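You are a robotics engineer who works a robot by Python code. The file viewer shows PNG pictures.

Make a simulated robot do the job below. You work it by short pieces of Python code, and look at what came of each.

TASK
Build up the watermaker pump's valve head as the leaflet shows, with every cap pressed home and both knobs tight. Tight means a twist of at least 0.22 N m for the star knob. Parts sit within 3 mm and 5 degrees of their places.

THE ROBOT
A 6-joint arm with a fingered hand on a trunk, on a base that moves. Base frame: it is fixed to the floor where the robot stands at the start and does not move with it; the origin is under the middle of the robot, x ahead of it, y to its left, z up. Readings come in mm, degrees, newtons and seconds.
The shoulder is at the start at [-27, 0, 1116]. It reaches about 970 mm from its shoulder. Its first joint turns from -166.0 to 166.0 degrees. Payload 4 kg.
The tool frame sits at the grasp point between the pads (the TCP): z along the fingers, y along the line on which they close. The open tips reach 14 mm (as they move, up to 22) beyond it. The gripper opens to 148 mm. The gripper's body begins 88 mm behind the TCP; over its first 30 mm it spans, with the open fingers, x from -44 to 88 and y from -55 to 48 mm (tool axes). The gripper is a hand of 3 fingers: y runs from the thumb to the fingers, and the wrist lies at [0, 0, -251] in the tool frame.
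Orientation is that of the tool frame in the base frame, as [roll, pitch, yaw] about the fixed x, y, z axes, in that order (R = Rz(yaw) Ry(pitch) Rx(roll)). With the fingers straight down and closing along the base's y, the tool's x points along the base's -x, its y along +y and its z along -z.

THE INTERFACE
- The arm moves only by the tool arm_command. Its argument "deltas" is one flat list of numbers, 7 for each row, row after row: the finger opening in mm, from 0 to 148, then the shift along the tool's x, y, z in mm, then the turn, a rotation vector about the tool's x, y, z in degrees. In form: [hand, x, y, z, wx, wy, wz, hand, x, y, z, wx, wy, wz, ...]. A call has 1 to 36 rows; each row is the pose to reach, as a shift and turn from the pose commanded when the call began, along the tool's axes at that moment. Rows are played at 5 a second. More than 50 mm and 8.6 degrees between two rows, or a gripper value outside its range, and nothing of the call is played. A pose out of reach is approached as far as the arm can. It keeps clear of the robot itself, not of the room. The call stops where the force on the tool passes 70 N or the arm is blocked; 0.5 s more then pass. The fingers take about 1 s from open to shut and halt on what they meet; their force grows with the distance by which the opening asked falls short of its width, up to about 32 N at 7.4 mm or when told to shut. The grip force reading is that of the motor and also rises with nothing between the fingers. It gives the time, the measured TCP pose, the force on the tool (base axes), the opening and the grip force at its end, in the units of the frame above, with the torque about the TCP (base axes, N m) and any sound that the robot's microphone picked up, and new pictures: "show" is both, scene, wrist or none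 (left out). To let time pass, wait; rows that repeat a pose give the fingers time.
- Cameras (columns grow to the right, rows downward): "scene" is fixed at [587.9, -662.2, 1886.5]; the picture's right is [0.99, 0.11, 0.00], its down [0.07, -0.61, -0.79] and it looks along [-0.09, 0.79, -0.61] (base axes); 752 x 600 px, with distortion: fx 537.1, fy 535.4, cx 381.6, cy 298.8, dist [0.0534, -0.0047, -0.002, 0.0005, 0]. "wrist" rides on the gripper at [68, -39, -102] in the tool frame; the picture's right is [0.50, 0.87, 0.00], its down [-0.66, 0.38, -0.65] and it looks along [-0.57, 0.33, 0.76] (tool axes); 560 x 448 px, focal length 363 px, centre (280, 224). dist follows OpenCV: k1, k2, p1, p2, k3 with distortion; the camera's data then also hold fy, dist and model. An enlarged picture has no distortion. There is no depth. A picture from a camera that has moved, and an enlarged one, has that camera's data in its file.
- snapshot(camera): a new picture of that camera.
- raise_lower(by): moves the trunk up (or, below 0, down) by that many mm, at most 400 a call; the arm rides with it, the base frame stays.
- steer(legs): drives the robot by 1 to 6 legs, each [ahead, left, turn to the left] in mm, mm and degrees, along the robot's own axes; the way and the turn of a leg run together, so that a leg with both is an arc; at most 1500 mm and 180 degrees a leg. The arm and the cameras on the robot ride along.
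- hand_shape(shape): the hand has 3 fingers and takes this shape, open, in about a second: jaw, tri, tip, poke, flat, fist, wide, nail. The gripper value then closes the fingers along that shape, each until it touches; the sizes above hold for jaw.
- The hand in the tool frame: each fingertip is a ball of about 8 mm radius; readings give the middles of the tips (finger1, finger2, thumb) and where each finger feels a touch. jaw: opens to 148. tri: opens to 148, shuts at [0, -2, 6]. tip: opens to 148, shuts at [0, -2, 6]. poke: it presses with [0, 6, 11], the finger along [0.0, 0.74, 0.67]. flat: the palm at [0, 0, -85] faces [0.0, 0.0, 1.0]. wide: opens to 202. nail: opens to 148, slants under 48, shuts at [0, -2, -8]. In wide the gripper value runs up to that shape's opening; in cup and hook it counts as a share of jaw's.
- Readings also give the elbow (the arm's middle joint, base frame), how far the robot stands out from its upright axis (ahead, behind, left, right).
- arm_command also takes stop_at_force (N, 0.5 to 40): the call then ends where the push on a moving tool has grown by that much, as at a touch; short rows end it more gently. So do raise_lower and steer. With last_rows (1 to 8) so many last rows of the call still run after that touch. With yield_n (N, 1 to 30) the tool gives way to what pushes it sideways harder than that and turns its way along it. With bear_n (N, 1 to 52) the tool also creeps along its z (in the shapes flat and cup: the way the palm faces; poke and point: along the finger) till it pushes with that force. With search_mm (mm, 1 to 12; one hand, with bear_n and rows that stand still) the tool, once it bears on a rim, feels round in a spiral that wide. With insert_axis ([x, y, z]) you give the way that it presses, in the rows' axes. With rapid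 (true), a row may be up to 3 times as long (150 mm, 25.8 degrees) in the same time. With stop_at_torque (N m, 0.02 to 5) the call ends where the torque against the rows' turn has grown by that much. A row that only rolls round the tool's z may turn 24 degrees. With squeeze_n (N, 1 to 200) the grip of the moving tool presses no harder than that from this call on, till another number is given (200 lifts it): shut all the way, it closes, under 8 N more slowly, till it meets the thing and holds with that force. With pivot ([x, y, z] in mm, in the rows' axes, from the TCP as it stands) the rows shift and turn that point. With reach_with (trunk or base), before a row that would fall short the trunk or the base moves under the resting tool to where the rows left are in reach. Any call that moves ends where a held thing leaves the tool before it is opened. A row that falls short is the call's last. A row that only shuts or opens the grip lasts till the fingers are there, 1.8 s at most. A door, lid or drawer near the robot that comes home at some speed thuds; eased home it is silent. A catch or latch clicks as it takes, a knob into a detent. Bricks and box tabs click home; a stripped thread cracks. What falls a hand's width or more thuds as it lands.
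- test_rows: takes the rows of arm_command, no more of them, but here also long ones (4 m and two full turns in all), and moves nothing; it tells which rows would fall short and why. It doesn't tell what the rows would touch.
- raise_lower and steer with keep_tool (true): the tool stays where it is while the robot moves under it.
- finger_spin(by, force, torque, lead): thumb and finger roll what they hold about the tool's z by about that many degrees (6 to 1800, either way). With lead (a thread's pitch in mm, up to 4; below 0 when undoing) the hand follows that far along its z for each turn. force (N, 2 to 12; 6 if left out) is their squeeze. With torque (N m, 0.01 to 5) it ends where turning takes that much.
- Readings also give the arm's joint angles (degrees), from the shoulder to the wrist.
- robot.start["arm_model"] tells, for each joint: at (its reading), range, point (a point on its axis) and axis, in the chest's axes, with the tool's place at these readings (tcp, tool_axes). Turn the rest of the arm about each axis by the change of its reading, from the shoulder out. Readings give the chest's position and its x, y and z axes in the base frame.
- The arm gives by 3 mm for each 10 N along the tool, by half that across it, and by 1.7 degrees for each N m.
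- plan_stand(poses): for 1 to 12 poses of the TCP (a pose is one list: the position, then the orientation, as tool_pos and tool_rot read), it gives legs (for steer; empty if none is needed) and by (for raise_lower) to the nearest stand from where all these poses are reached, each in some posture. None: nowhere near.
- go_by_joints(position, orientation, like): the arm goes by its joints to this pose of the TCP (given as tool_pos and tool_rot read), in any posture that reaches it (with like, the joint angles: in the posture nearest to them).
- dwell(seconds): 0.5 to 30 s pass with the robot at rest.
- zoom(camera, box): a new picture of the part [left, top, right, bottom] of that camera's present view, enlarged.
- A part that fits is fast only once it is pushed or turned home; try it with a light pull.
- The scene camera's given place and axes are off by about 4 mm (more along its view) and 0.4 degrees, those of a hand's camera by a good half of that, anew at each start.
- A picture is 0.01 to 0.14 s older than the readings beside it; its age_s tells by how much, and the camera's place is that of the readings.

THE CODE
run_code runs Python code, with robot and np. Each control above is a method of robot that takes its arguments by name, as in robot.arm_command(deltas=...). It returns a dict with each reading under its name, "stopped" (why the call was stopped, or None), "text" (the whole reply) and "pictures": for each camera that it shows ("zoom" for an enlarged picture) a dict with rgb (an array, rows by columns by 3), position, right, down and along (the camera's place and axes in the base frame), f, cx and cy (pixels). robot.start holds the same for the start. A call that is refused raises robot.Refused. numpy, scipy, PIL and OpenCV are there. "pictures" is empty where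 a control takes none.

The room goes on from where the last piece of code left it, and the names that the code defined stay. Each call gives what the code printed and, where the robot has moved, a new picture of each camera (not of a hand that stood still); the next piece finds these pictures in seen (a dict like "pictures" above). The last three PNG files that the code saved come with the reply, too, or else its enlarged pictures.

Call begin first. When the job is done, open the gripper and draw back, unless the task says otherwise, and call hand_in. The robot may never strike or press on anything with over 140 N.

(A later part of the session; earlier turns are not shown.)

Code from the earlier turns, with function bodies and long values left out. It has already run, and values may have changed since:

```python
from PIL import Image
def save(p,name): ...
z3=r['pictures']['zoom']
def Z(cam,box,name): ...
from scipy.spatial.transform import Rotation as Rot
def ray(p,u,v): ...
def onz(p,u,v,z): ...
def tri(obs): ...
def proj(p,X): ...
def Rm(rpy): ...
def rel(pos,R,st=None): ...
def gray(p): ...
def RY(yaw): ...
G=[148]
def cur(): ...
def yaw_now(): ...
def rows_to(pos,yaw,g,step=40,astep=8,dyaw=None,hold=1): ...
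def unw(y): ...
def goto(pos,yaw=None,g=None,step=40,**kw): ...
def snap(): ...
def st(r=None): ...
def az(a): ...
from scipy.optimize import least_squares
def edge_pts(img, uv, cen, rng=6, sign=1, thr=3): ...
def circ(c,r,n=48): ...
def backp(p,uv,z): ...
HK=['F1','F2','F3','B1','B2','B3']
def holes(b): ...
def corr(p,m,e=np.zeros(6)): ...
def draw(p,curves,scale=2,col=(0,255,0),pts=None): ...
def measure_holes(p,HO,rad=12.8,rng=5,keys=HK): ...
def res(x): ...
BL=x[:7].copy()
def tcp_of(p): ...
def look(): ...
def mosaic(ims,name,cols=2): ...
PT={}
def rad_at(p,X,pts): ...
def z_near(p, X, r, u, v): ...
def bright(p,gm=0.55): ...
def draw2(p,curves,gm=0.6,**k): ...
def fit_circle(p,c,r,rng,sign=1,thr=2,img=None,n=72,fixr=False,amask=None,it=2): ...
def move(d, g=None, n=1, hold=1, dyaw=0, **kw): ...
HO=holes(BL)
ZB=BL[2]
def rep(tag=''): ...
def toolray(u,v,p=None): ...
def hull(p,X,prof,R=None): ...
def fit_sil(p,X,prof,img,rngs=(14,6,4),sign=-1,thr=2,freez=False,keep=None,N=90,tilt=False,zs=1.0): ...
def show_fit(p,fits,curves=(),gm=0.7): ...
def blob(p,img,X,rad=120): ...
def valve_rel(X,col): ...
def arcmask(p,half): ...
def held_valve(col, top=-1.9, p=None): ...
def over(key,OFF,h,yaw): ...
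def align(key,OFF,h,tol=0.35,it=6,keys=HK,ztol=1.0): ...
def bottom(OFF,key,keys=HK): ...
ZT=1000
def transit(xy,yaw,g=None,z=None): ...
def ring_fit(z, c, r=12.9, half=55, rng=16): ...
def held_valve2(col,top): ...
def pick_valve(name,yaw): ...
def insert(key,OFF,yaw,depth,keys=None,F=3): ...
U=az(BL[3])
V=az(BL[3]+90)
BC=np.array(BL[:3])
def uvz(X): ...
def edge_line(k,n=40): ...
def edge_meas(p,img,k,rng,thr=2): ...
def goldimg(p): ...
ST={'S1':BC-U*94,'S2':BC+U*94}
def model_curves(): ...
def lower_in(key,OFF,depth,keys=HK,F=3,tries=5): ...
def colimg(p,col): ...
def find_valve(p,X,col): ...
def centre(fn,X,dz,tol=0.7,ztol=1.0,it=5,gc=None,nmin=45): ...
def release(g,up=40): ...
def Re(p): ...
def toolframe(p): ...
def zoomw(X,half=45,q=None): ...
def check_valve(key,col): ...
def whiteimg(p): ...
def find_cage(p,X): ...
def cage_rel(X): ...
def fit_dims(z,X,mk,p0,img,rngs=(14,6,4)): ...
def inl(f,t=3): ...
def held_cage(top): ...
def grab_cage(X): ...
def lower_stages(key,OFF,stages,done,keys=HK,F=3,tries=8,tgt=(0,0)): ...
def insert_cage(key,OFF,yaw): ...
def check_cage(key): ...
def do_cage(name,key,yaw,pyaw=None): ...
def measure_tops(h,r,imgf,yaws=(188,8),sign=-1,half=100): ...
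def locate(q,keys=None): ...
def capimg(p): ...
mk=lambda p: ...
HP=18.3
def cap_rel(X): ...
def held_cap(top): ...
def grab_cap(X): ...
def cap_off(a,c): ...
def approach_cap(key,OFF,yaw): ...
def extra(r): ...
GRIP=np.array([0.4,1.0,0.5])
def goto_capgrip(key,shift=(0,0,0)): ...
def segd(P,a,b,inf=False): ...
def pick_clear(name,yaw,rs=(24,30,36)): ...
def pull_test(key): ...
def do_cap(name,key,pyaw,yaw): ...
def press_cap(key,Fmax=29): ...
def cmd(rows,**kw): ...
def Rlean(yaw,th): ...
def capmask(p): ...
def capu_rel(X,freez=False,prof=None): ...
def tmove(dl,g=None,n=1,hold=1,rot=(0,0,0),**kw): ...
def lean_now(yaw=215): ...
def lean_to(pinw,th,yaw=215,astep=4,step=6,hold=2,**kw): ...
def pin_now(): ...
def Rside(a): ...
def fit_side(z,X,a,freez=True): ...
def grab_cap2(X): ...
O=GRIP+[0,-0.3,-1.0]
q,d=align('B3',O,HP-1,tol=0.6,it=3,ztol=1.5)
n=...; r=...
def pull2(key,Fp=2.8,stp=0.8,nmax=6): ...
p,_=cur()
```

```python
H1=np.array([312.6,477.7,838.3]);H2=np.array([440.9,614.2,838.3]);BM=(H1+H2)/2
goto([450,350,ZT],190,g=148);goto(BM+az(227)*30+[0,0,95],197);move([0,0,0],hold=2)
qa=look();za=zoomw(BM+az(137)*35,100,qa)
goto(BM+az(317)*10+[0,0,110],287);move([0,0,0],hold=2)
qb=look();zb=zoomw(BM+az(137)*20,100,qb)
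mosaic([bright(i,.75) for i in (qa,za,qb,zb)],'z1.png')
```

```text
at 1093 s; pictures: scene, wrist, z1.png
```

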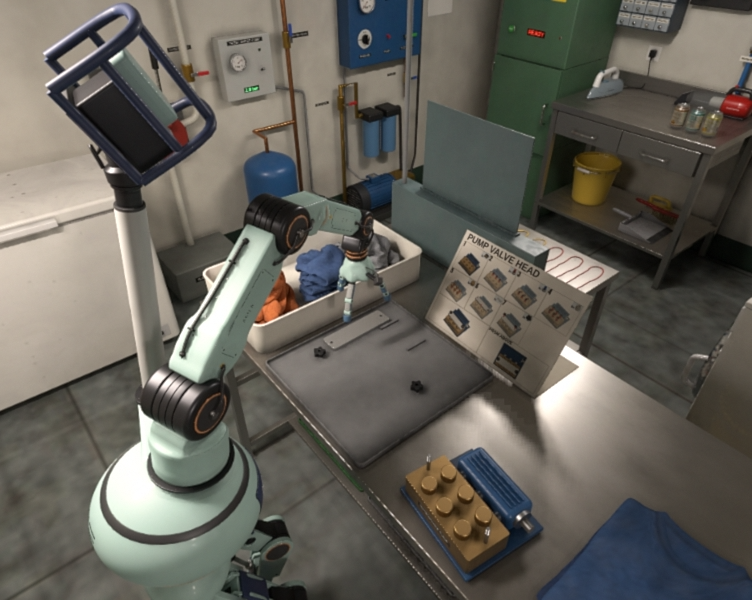

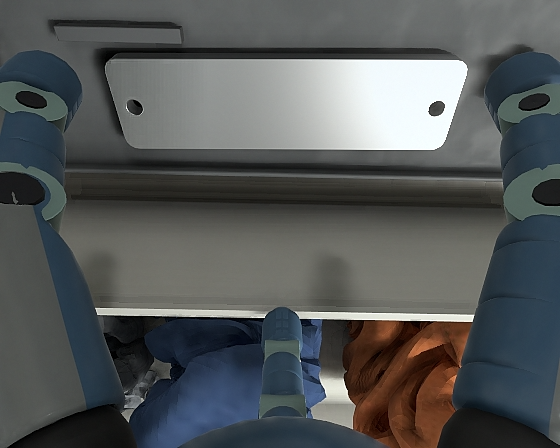

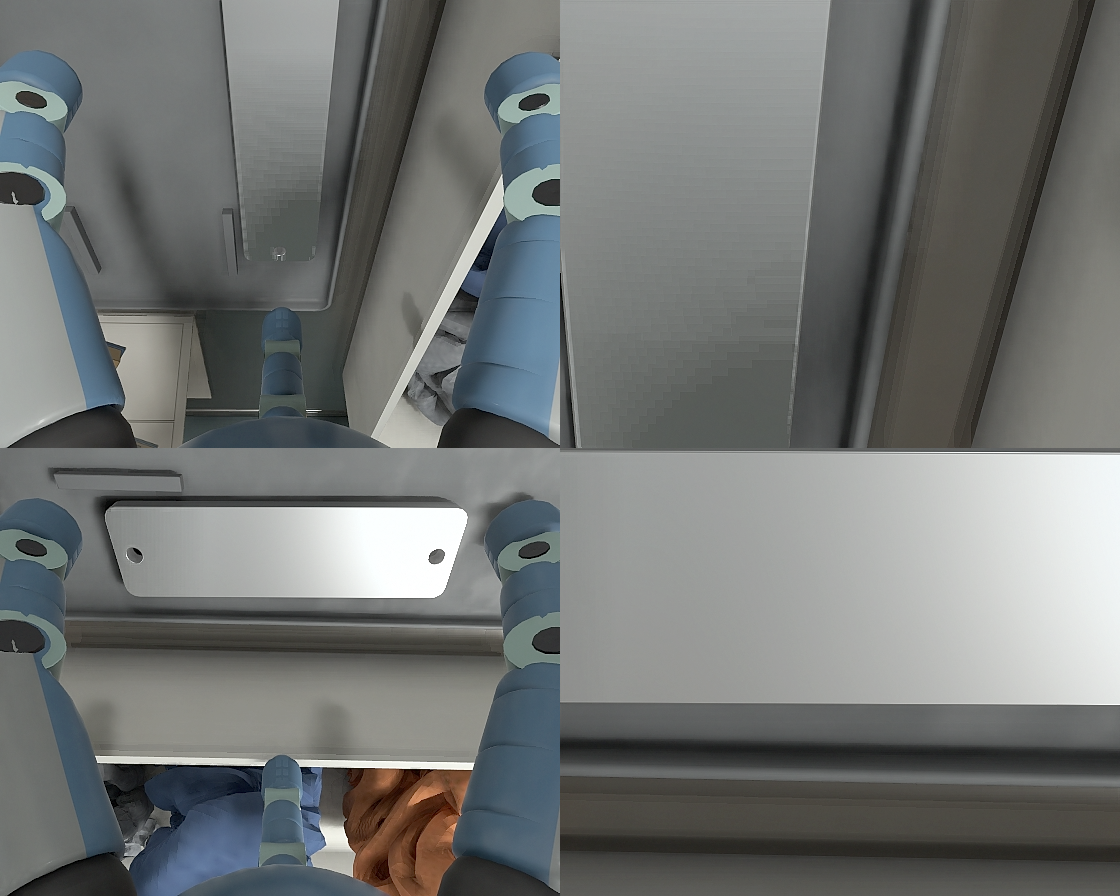

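```python
BA=(H2-H1)/np.linalg.norm(H2-H1);BN=np.array([-BA[1],BA[0],0])   # BN points to the tub
def bco(X): return np.array([(X-BM)@BA,(X-BM)@BN,X[2]])
def linetri(pa,ua,pb,ub):
    # both rays seen in the cross-section (BN,z)
    A=[];b=[]
    for p,u in ((pa,ua),(pb,ub)):
        o,d=ray(p,*u);o2=np.array([(o-BM)@BN,o[2]]);d2=np.array([d@BN,d[2]]);n=np.array([-d2[1],d2[0]]);A.append(n);b.append(n@o2)
    return np.linalg.solve(np.array(A),np.array(b))
print('tub rim',linetri(qa,(440,295),qb,(200,308)),linetri(qa,(452,295),qb,(200,316)))
print('tub foot',linetri(qa,(403,130),qb,(280,204)))
print('bar far edge',linetri(za,(810-560,220),zb,(280,255)))
print('rim top',linetri(za,(900-560,220),zb,(280,318)),'rim inner foot',linetri(za,(878-560,220),zb,(280,297)),'outer',linetri(za,(912-560,220),zb,(280,333)))
print([bco(onz(qb,u,v,838.3)) for u,v in [(134,107),(437,108),(280,59),(280,149),(112,100),(456,100)]])
print('bottom edge',[bco(onz(qb,280,53,z)) for z in (826,828,830)])
print('rib',[bco(onz(qb,u,v,832)) for u,v in [(55,39),(182,43),(182,29)]],'knob',bco(PT['knob1']))
```

```text
tub rim [ 78.04 931.27] [ 81.94 933.93]
tub foot [ 74.4  838.23]
bar far edge [ 27.72 838.08]
rim top [ 49.74 831.3 ] rim inner foot [ 45.27 828.31] outer [ 51.36 835.89]
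[array([ 94.75,  -0.78, 838.3 ]), array([-93.57,  -1.33, 838.3 ]), array([  3.92, -29.61, 838.3 ]), array([  3.72,  27.81, 838.3 ]), array([107.17,  -5.15, 838.3 ]), array([-103.71,   -6.45,  838.3 ])]
bottom edge [array([  4.  , -29.45, 826.  ]), array([  3.99, -29.99, 828.  ]), array([  3.98, -30.54, 830.  ])]
rib [array([132.21, -37.89, 832.  ]), array([ 60.08, -36.16, 832.  ]), array([ 58.83, -43.39, 832.  ])] knob [-148.56  -15.11  851.49]
at 1093 s; pictures: none, as the robot has not moved
```

```python
H1=BM+BA*-93.6+BN*-1.2;H2=BM+BA*94.6+BN*-0.8;BM=(H1+H2)/2;BA=(H2-H1)/np.linalg.norm(H2-H1);BN=np.array([-BA[1],BA[0],0]);YB=np.degrees(np.arctan2(BA[1],BA[0]));print(YB,BM)
p,_=cur();goto([430,460,1010],287)
last=robot.hand_shape(shape='jaw');G[0]=148
goto([430,460,1010],YB,g=89);print(last['joint angles'],last['fingertips'])
TB=BM+BN*-13.8
goto([TB[0],TB[1],960],YB);r=goto([TB[0],TB[1],872],YB,step=20,stop_at_force=4);move([0,0,0],hold=2)
BW=28.7
def bar_lines(M,A,z):
    N=np.array([-A[1],A[0],0]);s=np.linspace(-96,96,60)[:,None];M=np.array([M[0],M[1],z])
    return [M+A*s+N*BW,M+A*s-N*BW,circ(M+A*94.1,5),circ(M-A*94.1,5)]
q=look();Image.fromarray(draw(dict(q,rgb=bright(q,.8)),bar_lines(BM,BA,838.3))).save('z1.png');print(bco(q['tcp']),last['fingertips'])
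```

```text
46.89547444449044 [377.82 545.63 838.3 ]
[-31.0, 26.5, 0.0, 87.6, -4.7, 59.1, 106.2] [[45.1, 26.0, 5.6], [-45.8, 25.5, 6.2], [0.2, -53.5, 6.5]]
[  2.53 -14.74 872.24] [[45.1, 26.0, 5.6], [-45.8, 25.5, 6.2], [0.2, -53.5, 6.5]]
at 1108 s; pictures: scene, wrist, z1.png
```

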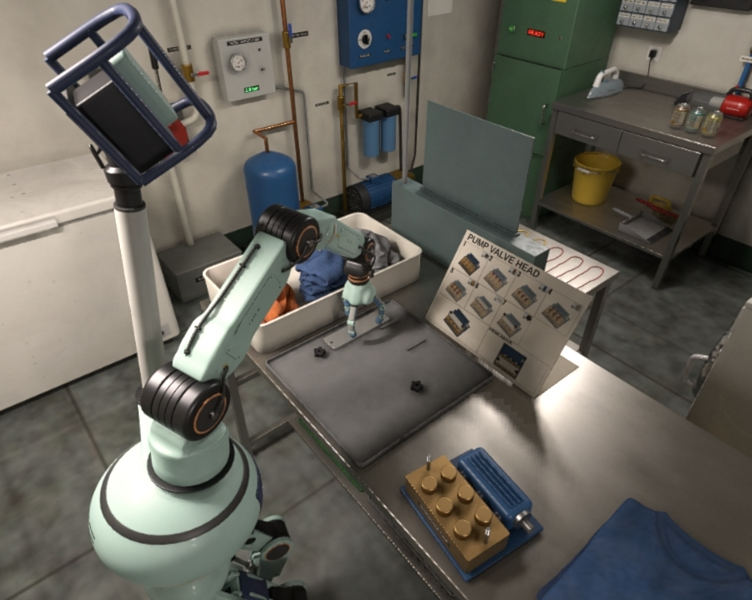

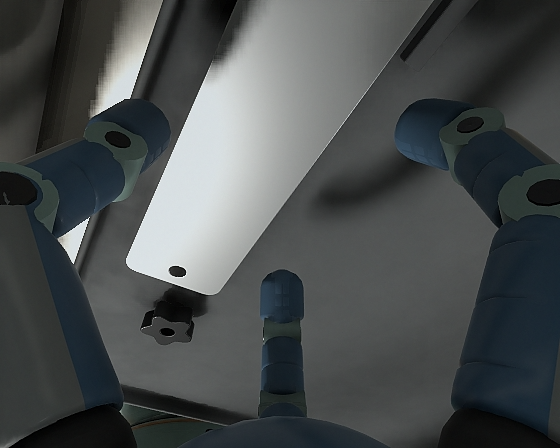

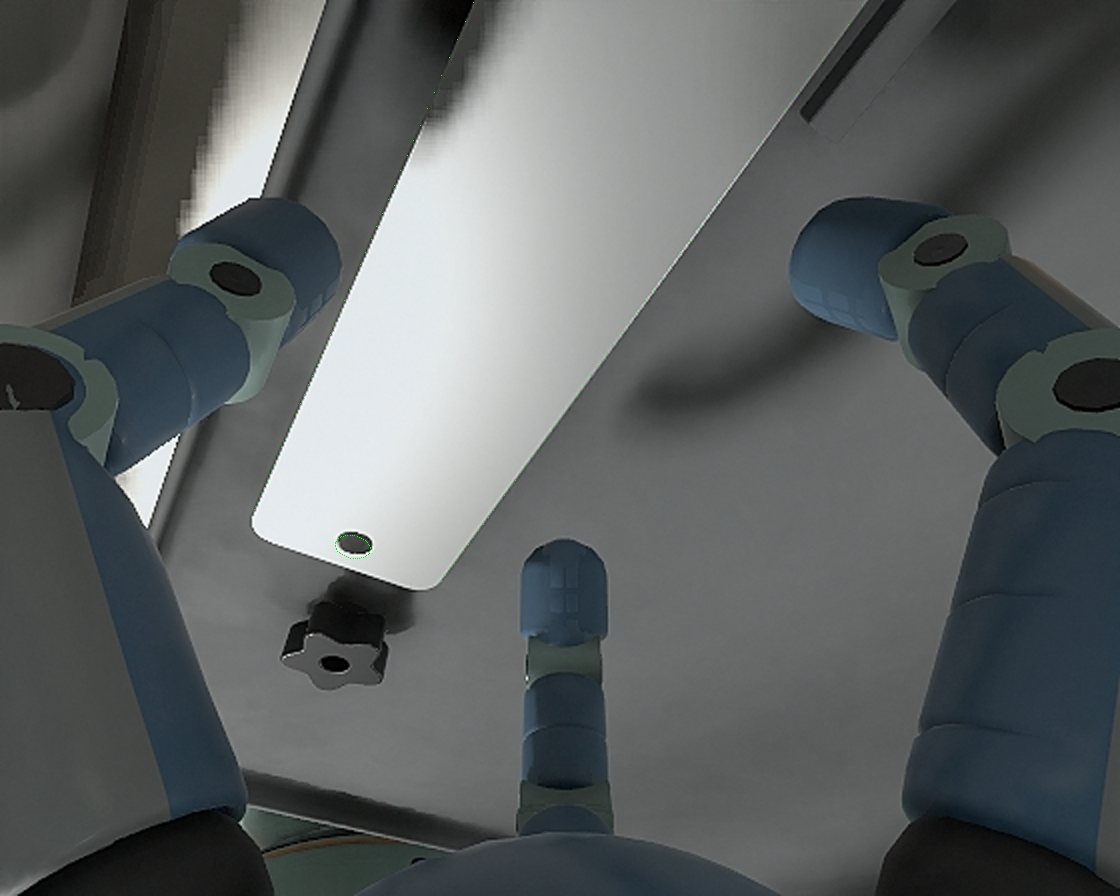

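```python
r=move(-BA*1.8+[0,0,-17],n=3,hold=2,stop_at_force=3);q=look();print(bco(q['tcp']))
c=bco(q['tcp']);r=move(-BA*c[0]*0.7+BN*(-14.8-c[1])*0.7,hold=1)
r=move([0,0,-20],n=16,hold=0,stop_at_force=3);q=look();print(bco(q['tcp']),r['ft_force'],r['fingertips'],r.get('touch'))
Image.fromarray(draw(dict(q,rgb=bright(q,.8)),bar_lines(BM,BA,838.3))).save('z1.png')
```

```text
[ -0.56 -12.47 854.63]
STOPPED: stopped in row 16: the force on the tool changed by as much as was asked; the commanded pose now lies on the row's line, as far along as the tool got
[ -1.92 -14.17 838.5 ] [-0.5, -1.0, -0.2] [[45.1, 26.0, 5.6], [-46.3, 25.6, 6.1], [0.2, -53.5, 6.5]] [None, [-48.1, 26.0, 15.3], None]
at 1114 s; pictures: scene, wrist, z1.png
```

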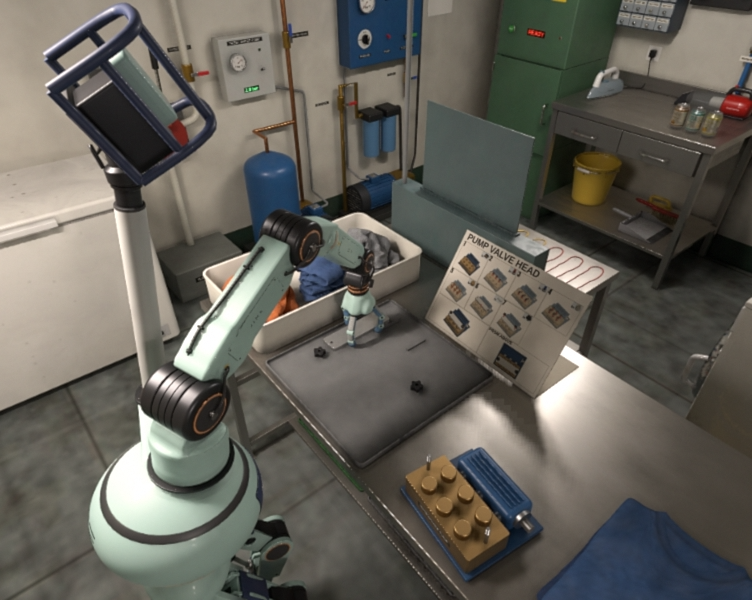

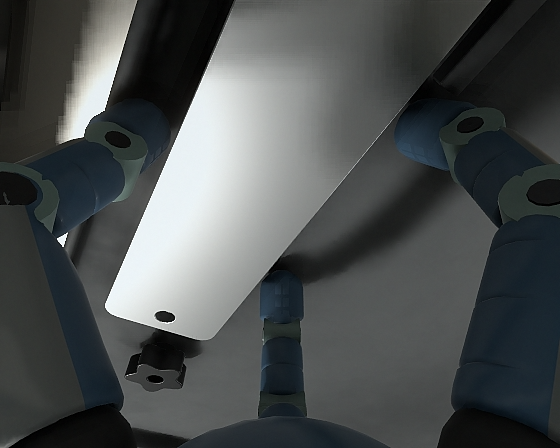

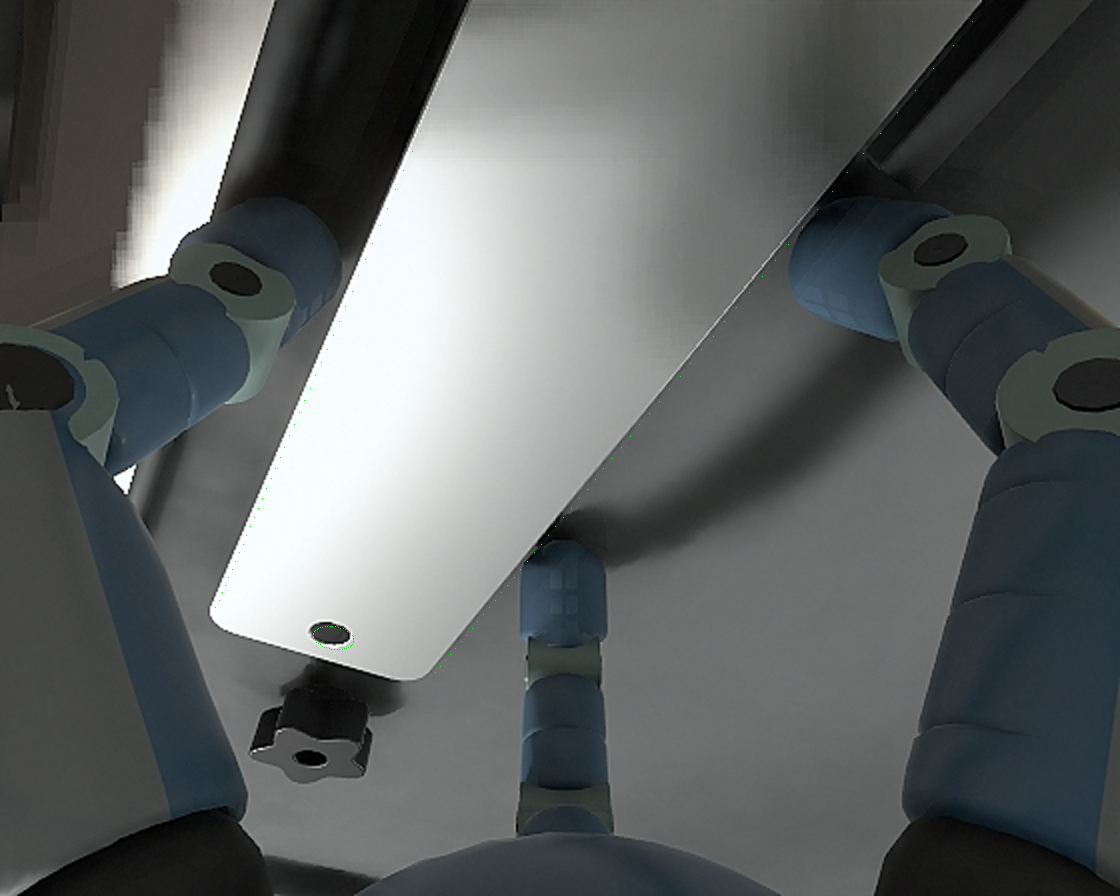

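```python
r=cmd([[g,0,0,0,0,0,0] for g in (84,80,76,70,64,64,64)],squeeze_n=14);print(r['opening'],r['grip_force'],r['fingertips'],r.get('touch'),r['mean force'])
r=move([0,0,6],n=4,hold=3);print(r['opening'],r['grip_force'],r['fingertips'],r.get('touch'),r['mean force'],r['moment'])
q=look();Image.fromarray(draw(dict(q,rgb=bright(q,.8)),bar_lines(BM,BA,838.3+5))).save('z1.png');print(bco(q['tcp']))
Z('scene',[310,290,410,370],'z2.png');
```

```text
69.6 13.9 [[27.7, 19.1, 5.0], [-29.0, 18.5, 5.2], [-0.3, -49.8, 5.4]] [[28.0, 13.5, 4.9], [-29.1, 12.6, 4.5], [0.3, -45.0, 5.8]] [-0.09, 0.03, 0.26]
70.4 14.0 [[28.1, 16.7, 5.0], [-29.4, 17.1, 4.6], [-0.3, -51.1, 6.2]] [[28.1, 11.5, 4.5], [-29.2, 11.6, 4.5], [-0.5, -47.2, 6.0]] [0.17, -0.11, -3.99] [-0.04, -0.08, -0.01]
[ -1.38 -13.41 844.66]
at 1118 s; pictures: scene, wrist, z1.png, z2.png
```

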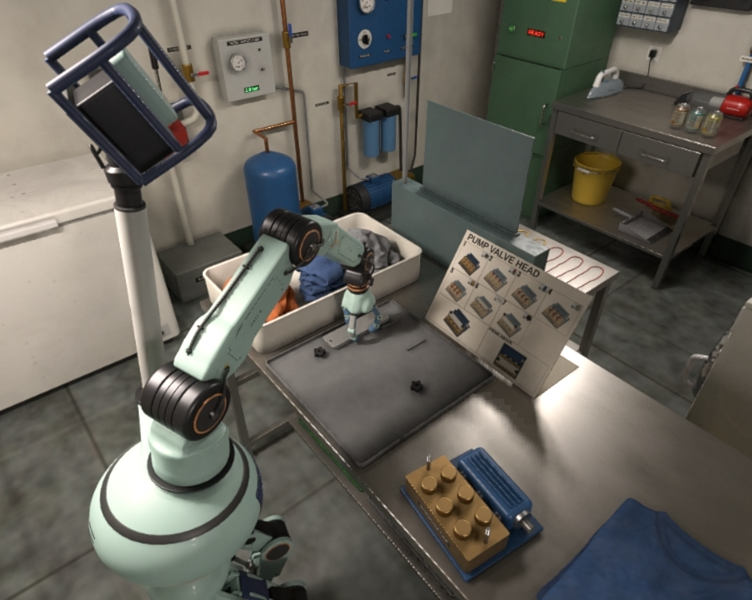

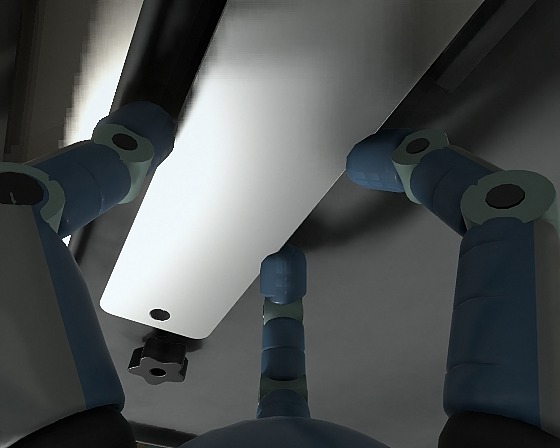

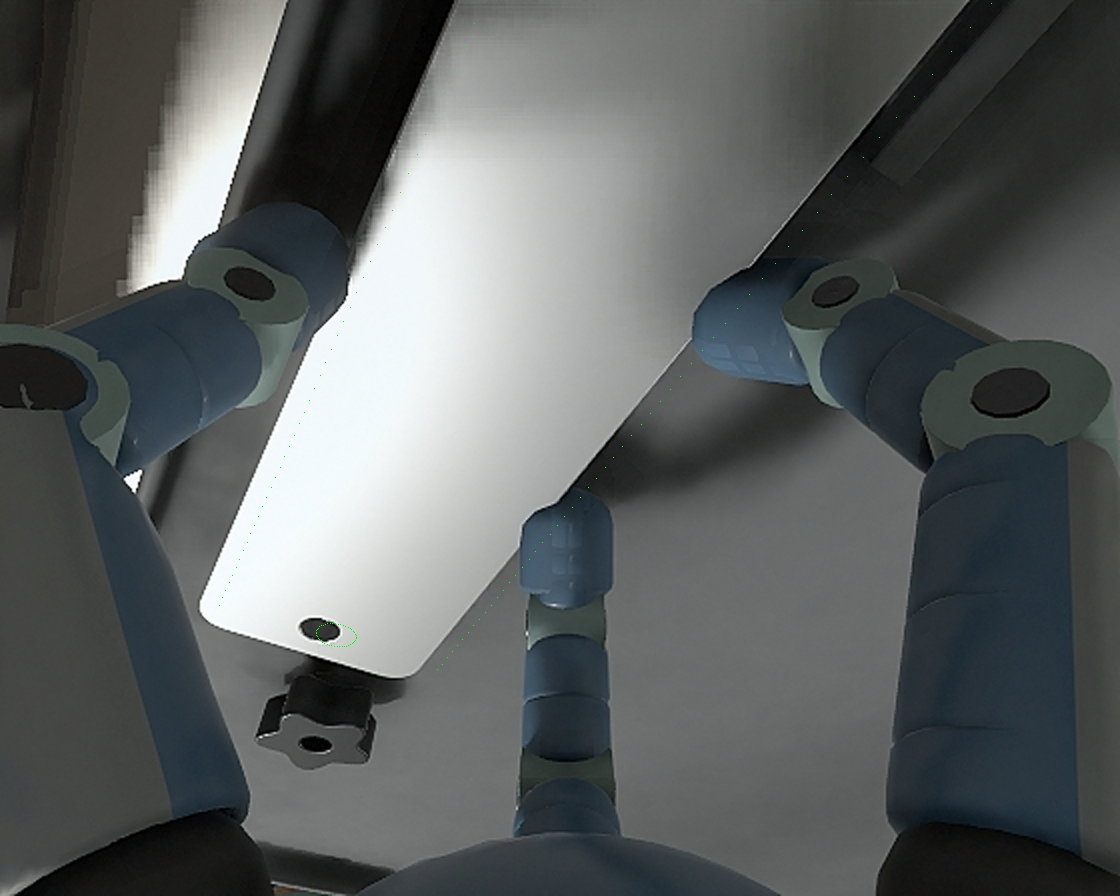

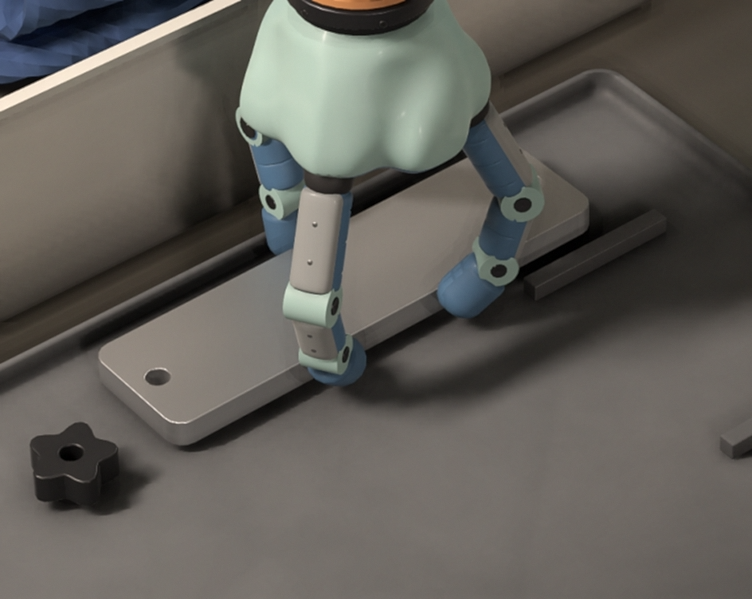

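```python
def fit_bar(q,x0,verbose=False):
    # pose of the bar's top face in the tool frame: x,y,z,rx,ry,rz
    R,t=toolframe(q);img=np.log(gray(q)+10)*50;x=np.array(x0,float)
    s=np.linspace(-95,70,70)[:,None];ex=np.array([1.,0,0]);ey=np.array([0,1.,0])
    aa=np.linspace(0,2*np.pi,24,endpoint=False);cc=np.stack([np.cos(aa),np.sin(aa),0*aa],1)
    se=np.linspace(-20,20,14)[:,None]
    Pm=np.vstack([ex*s+ey*BW,ex*s-ey*BW,-ex*94.1+cc*5,-ex*BLEN+ey*se]);Nm=np.vstack([np.tile(ey,(70,1)),np.tile(-ey,(70,1)),-cc,np.tile(-ex,(14,1))])
    Tm=np.cross([0,0,1],Nm)
    def W(x,P): return (P@Rot.from_rotvec(x[3:],degrees=True).as_matrix().T+x[:3])@R.T+t
    for rng in (7,3,2):
        uv=proj(q,W(x,Pm));tt=proj(q,W(x,Pm+Tm*0.3))-uv;tt/=np.linalg.norm(tt,axis=1)[:,None];nn=np.stack([-tt[:,1],tt[:,0]],1)
        nn*=np.sign(((proj(q,W(x,Pm+Nm*0.3))-uv)*nn).sum(1))[:,None]
        e,ok=edge_pts(img,uv,uv-nn,rng=rng,sign=0,thr=2)
        def f(x):
            r=((proj(q,W(x,Pm[ok]))-e[ok])*nn[ok]).sum(1)/0.3;c=4 if rng>3 else 1.5
            return np.r_[0.5*np.sign(r)*c*np.sqrt(np.log1p((r/c)**2)),(x[2]-x0[2])/1.0,x[3:5]/0.7]
        x=least_squares(f,x).x
    r=((proj(q,W(x,Pm[ok]))-e[ok])*nn[ok]).sum(1)
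    return x,int((np.abs(r)<0.6).sum()),W(x,Pm)
BLEN=106.3
xb,n,Pw=fit_bar(q,[-1.5,-17.5,1.5,0,0,0]);print(xb,n)
r=robot.dwell(seconds=5);last=r;q=look();xb2,n,Pw=fit_bar(q,[-1.5,-17.5,1.5,0,0,0]);print(xb2,n,r['opening'],r['fingertips'],r.get('touch'),r['mean force'])
Image.fromarray(draw(dict(q,rgb=bright(q,.8)),[Pw])).save('z1.png')
```

```text
[  0.97 -17.13   1.02  -0.41   0.2    0.31] 148
[  1.09 -17.13   1.02  -0.41   0.16   0.33] 148 70.4 [[28.1, 16.7, 5.0], [-29.4, 17.1, 4.6], [-0.3, -51.1, 6.2]] [[28.0, 11.1, 5.1], [-29.0, 12.2, 5.0], [0.4, -45.7, 6.0]] [-0.08, 0.09, -3.79]
at 1123 s; pictures: scene, wrist, z1.png
```

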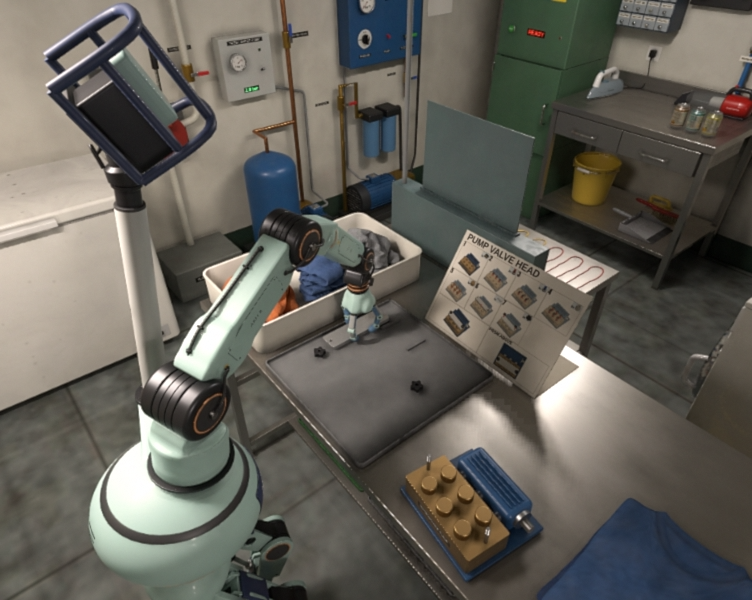

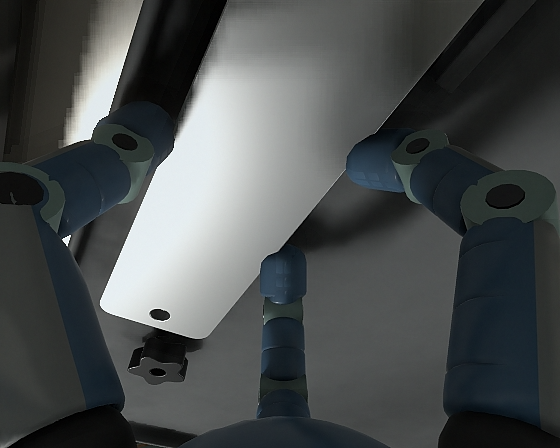

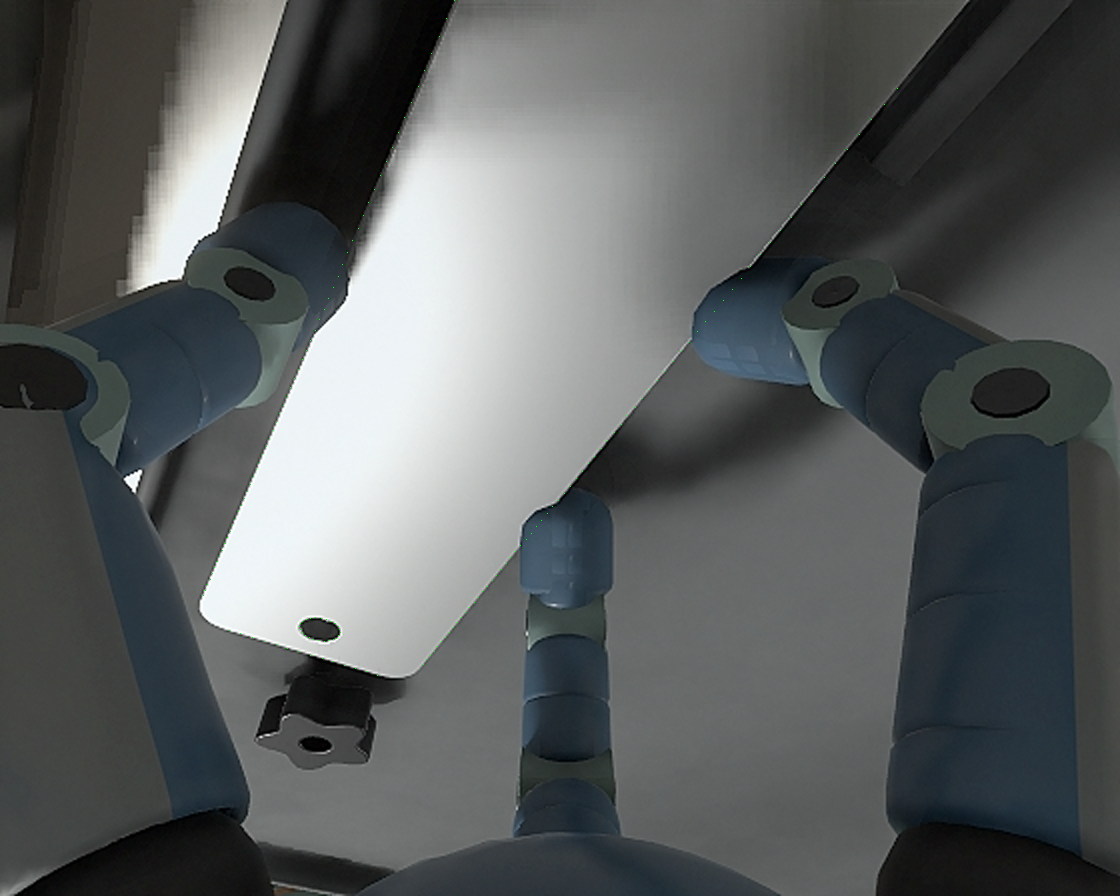

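```python
def smooth(pos,yaw,vmax=18,amax=4,hold=1,**kw):
    p0,R0=cur();d=R0.T@(np.array(pos,float)-p0);y0=yaw_now();dy=unw(yaw)-unw(y0)
    tilt=Rot.from_matrix(R0.T@RY(y0)).as_rotvec(degrees=True)
    n=int(np.clip(np.ceil(1.57*max(np.linalg.norm(d)/vmax,abs(dy)/amax)),3,34));rows=[]
    for i in range(1,n+1):
        s=0.5-0.5*np.cos(np.pi*i/n);Rr=Rot.from_rotvec(tilt*s,degrees=True)*Rot.from_rotvec([0,0,-dy*s],degrees=True)
        rows.append([G[0]]+list(d*s)+list(Rr.as_rotvec(degrees=True)))
    return cmd(rows+[rows[-1]]*hold,**kw)
def barstate():
    q=look();x,n,Pw=fit_bar(q,XBAR);print('bar in hand',x,n,last['opening'],last.get('touch'));return x
XBAR=xb2.copy()
p,_=cur();smooth([p[0],p[1],878],YB,vmax=8)
smooth([470,400,885],YB);barstate()
smooth([520,270,900],127.9);barstate()
YP=127.9+XBAR[5]
TP=BC-RY(YP)@np.array([XBAR[0],XBAR[1],0])
smooth([545,200,968],YP);smooth([TP[0],TP[1],965],YP);XBAR=barstate();print(last['tool_rot'],last['joint angles'])
q=locate(look());print(q['e'],q['per']);x,n,Pw=fit_bar(q,XBAR)
Image.fromarray(draw(dict(q,rgb=bright(q,.8)),[Pw]+model_curves())).save('z1.png')
Z('scene',[395,410,535,560],'z2.png');
```

```text
bar in hand [  1.5  -17.21   1.05  -0.24   0.12   0.35] 148 70.8 [[27.9, 12.2, 5.3], [-28.8, 11.9, 5.0], [-0.1, -45.4, 5.3]]
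bar in hand [  2.56 -17.24   1.34  -0.22  -0.33   0.39] 147 71.2 [[28.1, 11.4, 5.6], [-30.3, 12.1, 5.5], [-0.7, -45.9, 6.1]]
bar in hand [  1.36 -17.24   1.64  -0.54  -0.03   0.23] 134 71.2 [[28.0, 11.9, 4.5], [-29.6, 12.1, 4.5], [0.2, -45.7, 5.5]]
[-179.7, -0.3, 128.3] [30.6, 27.5, 0.0, 94.9, 5.4, 51.2, -42.4]
[ 0.6   0.47 -0.11  0.01 -0.01  0.01] [10]
at 1142 s; pictures: scene, wrist, z1.png, z2.png
```

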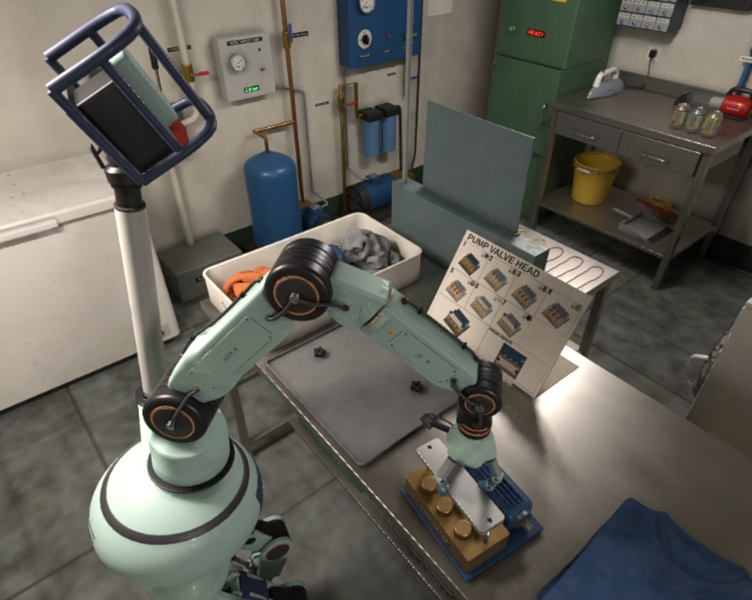

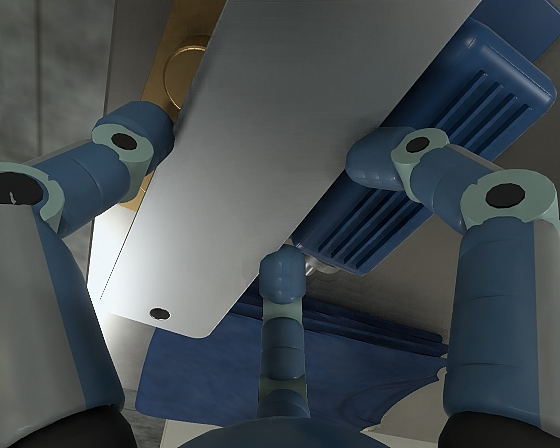

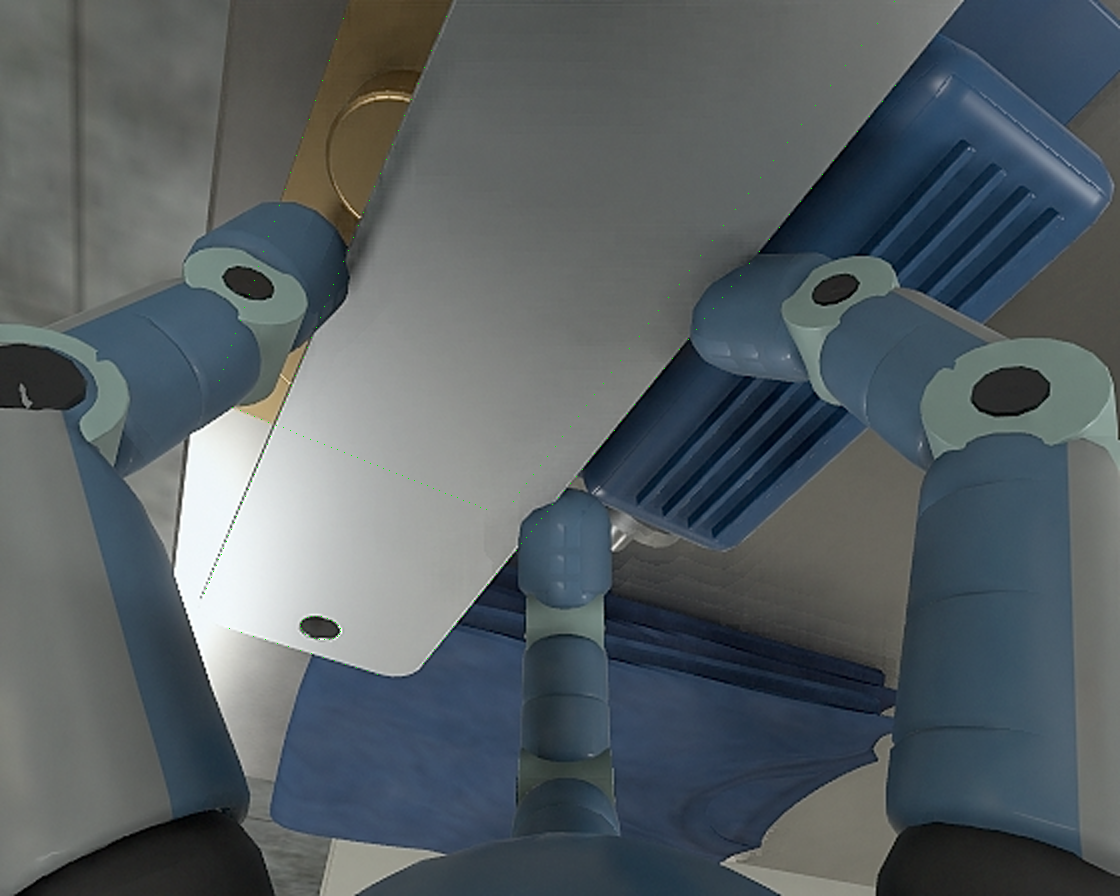

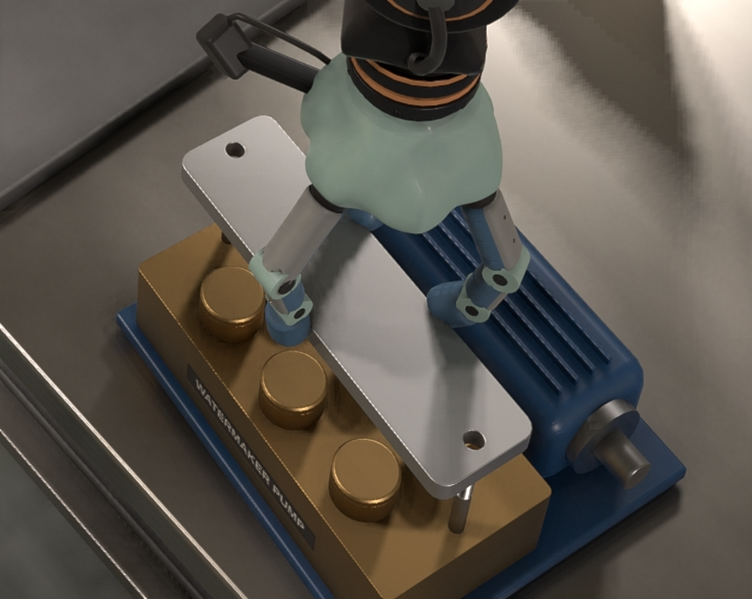

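```python
SBOX=[390,435,555,590]
def scorr(p,e):
    q=dict(p);Rc=np.stack([p['right'],p['down'],p['along']],1);u,_,vt=np.linalg.svd(Rc);R2=Rot.from_rotvec(e[3:6],degrees=True).as_matrix()@(u@vt)
    q['position']=np.array(p['position'])+e[:3];q['right'],q['down'],q['along']=R2.T;return q
cl={'F1':(205,208),'F2':(268,290),'F3':(335,378),'B1':(283,164),'B2':(347,243),'B3':(416,327)}
es=least_squares(lambda e:np.r_[np.concatenate([proj(scorr(z3,e),HO[k])-cl[k] for k in HK]),e[:3]/5,e[3:]/0.4],np.zeros(6)).x
g=np.log(gray(z3)+8)*50
for rng in (4,2.5):
    qq=scorr(z3,es);D={}
    for k in HK:
        ee,ok=edge_pts(g,proj(qq,circ(HO[k],BL[6])),proj(qq,HO[k]),rng=rng,thr=3);D[k]=ee[ok]
    s=least_squares(lambda e:np.r_[np.concatenate([(np.linalg.norm(backp(scorr(z3,e),D[k],ZB)-HO[k],axis=1)-BL[6])/0.5 for k in HK]),e[:3]/5,e[3:]/0.4],es);es=s.x
print(es,np.std(s.fun)*0.5)
qq=scorr(z3,es)
for k,uv in {'S1':(209,82),'S2':(436,362)}.items(): print(k,proj(qq,ST[k]+[0,0,47.3]),uv)
def szoom():
    return scorr(robot.zoom(camera='scene',box=SBOX)['pictures']['zoom'],es)
def bar_holes_pred(q,x=None):
    x=XBAR if x is None else x;R,t=toolframe(q);Rb=Rot.from_rotvec(x[3:],degrees=True).as_matrix()
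    return [t+R@(x[:3]+Rb@np.array([s*94.1,0,0])) for s in (1,-1)]
def bar_meas():
    q=look();hp=bar_holes_pred(q);zs=szoom();out=[];img=np.log(gray(zs)+8)*50;cv=[]
    for h in hp:
        c,r_,n_,e_=fit_circle(zs,h,4.9,6,sign=1,img=img,fixr=True,n=48,it=3);out.append(c);cv.append(circ(c,4.9,24))
    print('wrist/pose',uvz(hp[0])-uvz(ST['S1']),uvz(hp[1])-uvz(ST['S2']),'| scene',uvz(out[0])-uvz(ST['S1']),uvz(out[1])-uvz(ST['S2']))
    return hp,out,draw(zs,cv+[circ(ST[k]+[0,0,47.3],3.5,16) for k in ST]+[edge_line(k)[0] for k in 'fblr'],scale=2),q
smooth([TP[0],TP[1],951],YP,vmax=6,stop_at_force=3);move([0,0,0],hold=2)
hp,hs,im,q=bar_meas();Image.fromarray(im[0:1050,150:1250]).save('z1.png')
Image.fromarray(draw(dict(qq,rgb=bright(z3,.8)),[circ(ST[k]+[0,0,47.3],3.5,16) for k in ST]+[circ(ST[k],3.5,16) for k in ST],scale=2)[100:900,300:1000]).save('z2.png')
```

```text
[-3.29 -0.7   4.37  0.23 -0.2  -0.13] 0.14237644917585313
S1 [209.48  82.94] (209, 82)
S2 [435.67 361.87] (436, 362)
wrist/pose [ 2.96  1.23 68.22] [ 3.16  0.56 67.7 ] | scene [ 3.53  0.94 68.22] [ 3.79  0.47 67.7 ]
at 1144 s; pictures: scene, wrist, z1.png, z2.png
```

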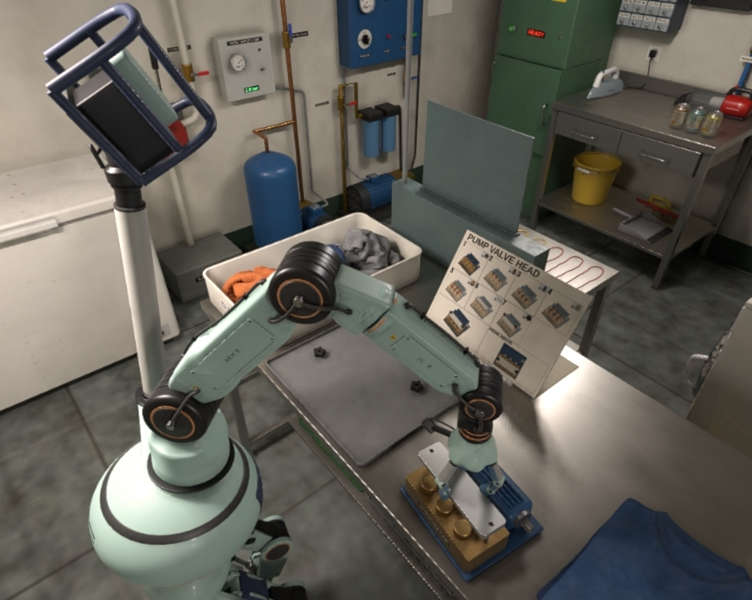

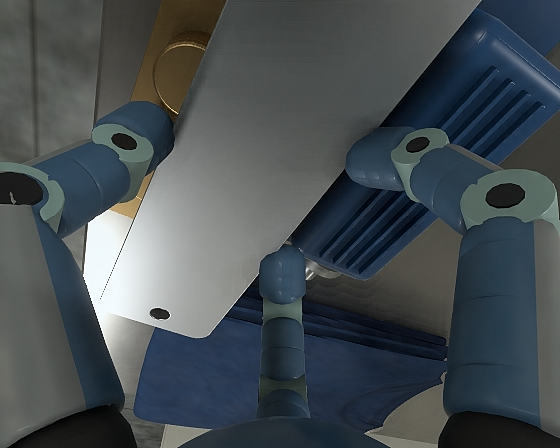

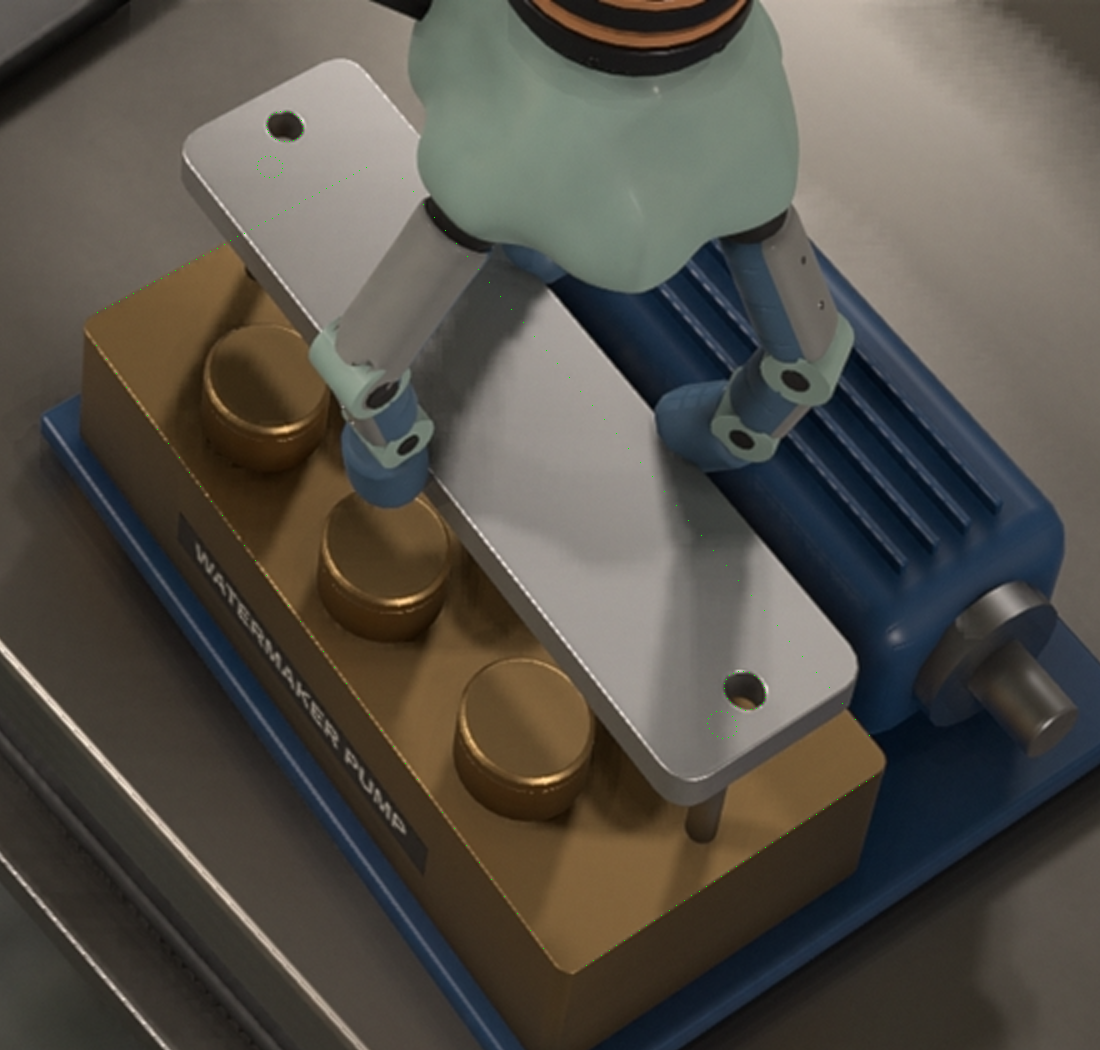

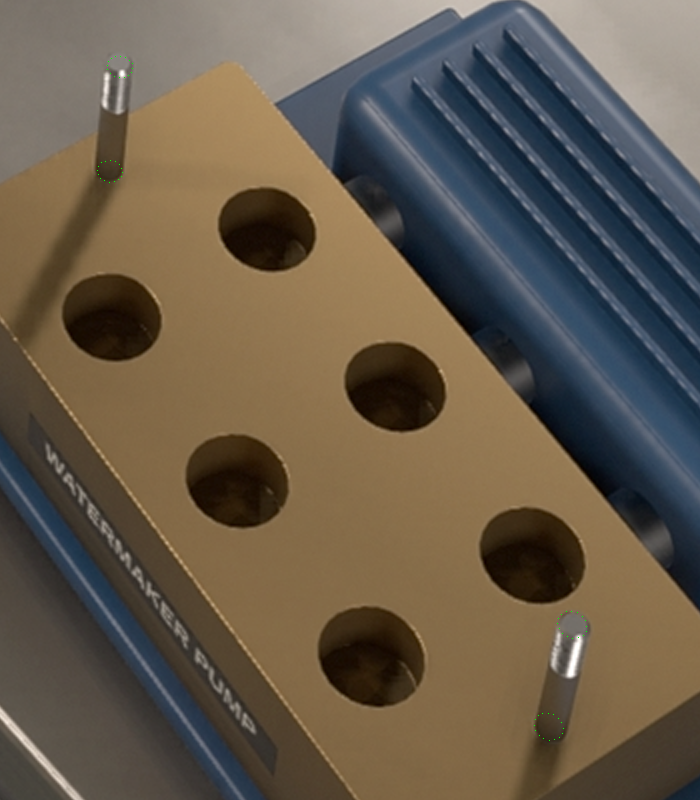

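```python
def bar_err(hp,hs):
    e1=0.35*(uvz(hp[0])-uvz(ST['S1']))+0.65*(uvz(hs[0])-uvz(ST['S1']));e2=0.35*(uvz(hp[1])-uvz(ST['S2']))+0.65*(uvz(hs[1])-uvz(ST['S2']))
    m=(e1+e2)/2;return m,np.degrees((e2[1]-e1[1])/188.)
for i in range(6):
    m,a=bar_err(hp,hs);print(m,a)
    if np.linalg.norm(m[:2])<0.5 and abs(a)<0.2 and m[2]<63: break
    move(-(U*m[0]+V*m[1])*0.85+[0,0,62-m[2]],dyaw=-a*0.8 if abs(a)>0.15 else 0,n=2,hold=2,stop_at_force=3)
    hp,hs,im,q=bar_meas()
m,a=bar_err(hp,hs)
r=move(-(U*m[0]+V*m[1])*0.6+[0,0,-9],n=9,hold=0,stop_at_force=2.5);st()
hp,hs,im,q=bar_meas();Image.fromarray(im[0:1050,150:1250]).save('z1.png');barstate()
```

```text
[ 3.45  0.77 67.96] -0.16494987902176592
wrist/pose [-1.01 -0.4  62.2 ] [-0.82 -1.15 61.84] | scene [-0.15 -0.79 62.2 ] [ 0.25 -1.21 61.84]
[-0.29 -0.92 62.02] -0.16287782178712146
wrist/pose [-0.81  1.15 62.43] [-0.61  0.83 61.86] | scene [ 0.28  1.17 62.43] [ 0.98  0.68 61.86]
[ 0.16  0.95 62.15] -0.13375194892104417
wrist/pose [-1.04  0.82 61.76] [-0.84  0.26 61.36] | scene [-0.49  1.08 61.76] [ 0.51 -0.01 61.36]
[-0.32  0.54 61.56] -0.2769387912942051
wrist/pose [-0.78 -1.93 61.6 ] [-0.58 -0.88 60.93] | scene [ 0.31 -1.86 61.6 ] [ 0.67 -0.55 60.93]
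[ 0.08 -1.27 61.26] 0.3699139394102224
wrist/pose [-1.69 -0.4  63.42] [-1.49  0.58 62.71] | scene [ 0.75 -1.55 63.42] [ 1.05 -0.24 62.71]
[ 0.03 -0.55 63.06] 0.3650742852199469
wrist/pose [-0.95  0.01 62.07] [-0.76 -0.35 61.45] | scene [ 0.15  0.29 62.07] [ 0.58 -0.13 61.45]
{'time_s': 1151.8, 'tool_pos': [681.7, -13.2, 937.0], 'tool_rot': [179.9, -0.3, 128.2], 'ft_force': [-2.6, 0.0, -4.0], 'mean force': None, 'moment': [0.03, -0.04, 0.03], 'opening': 71.3, 'grip_force': 14.4}
wrist/pose [-0.81  1.79 52.6 ] [-0.61  1.36 52.06] | scene [-0.69  0.39 52.6 ] [ 0.17  0.54 52.06]
bar in hand [  1.22 -17.84   1.71  -0.47   0.23  -0.09] 143 71.3 [[29.0, 10.4, 5.6], [-30.0, 10.7, 5.0], [0.2, -47.4, 5.5]]
at 1152 s; pictures: scene, wrist, z1.png
```

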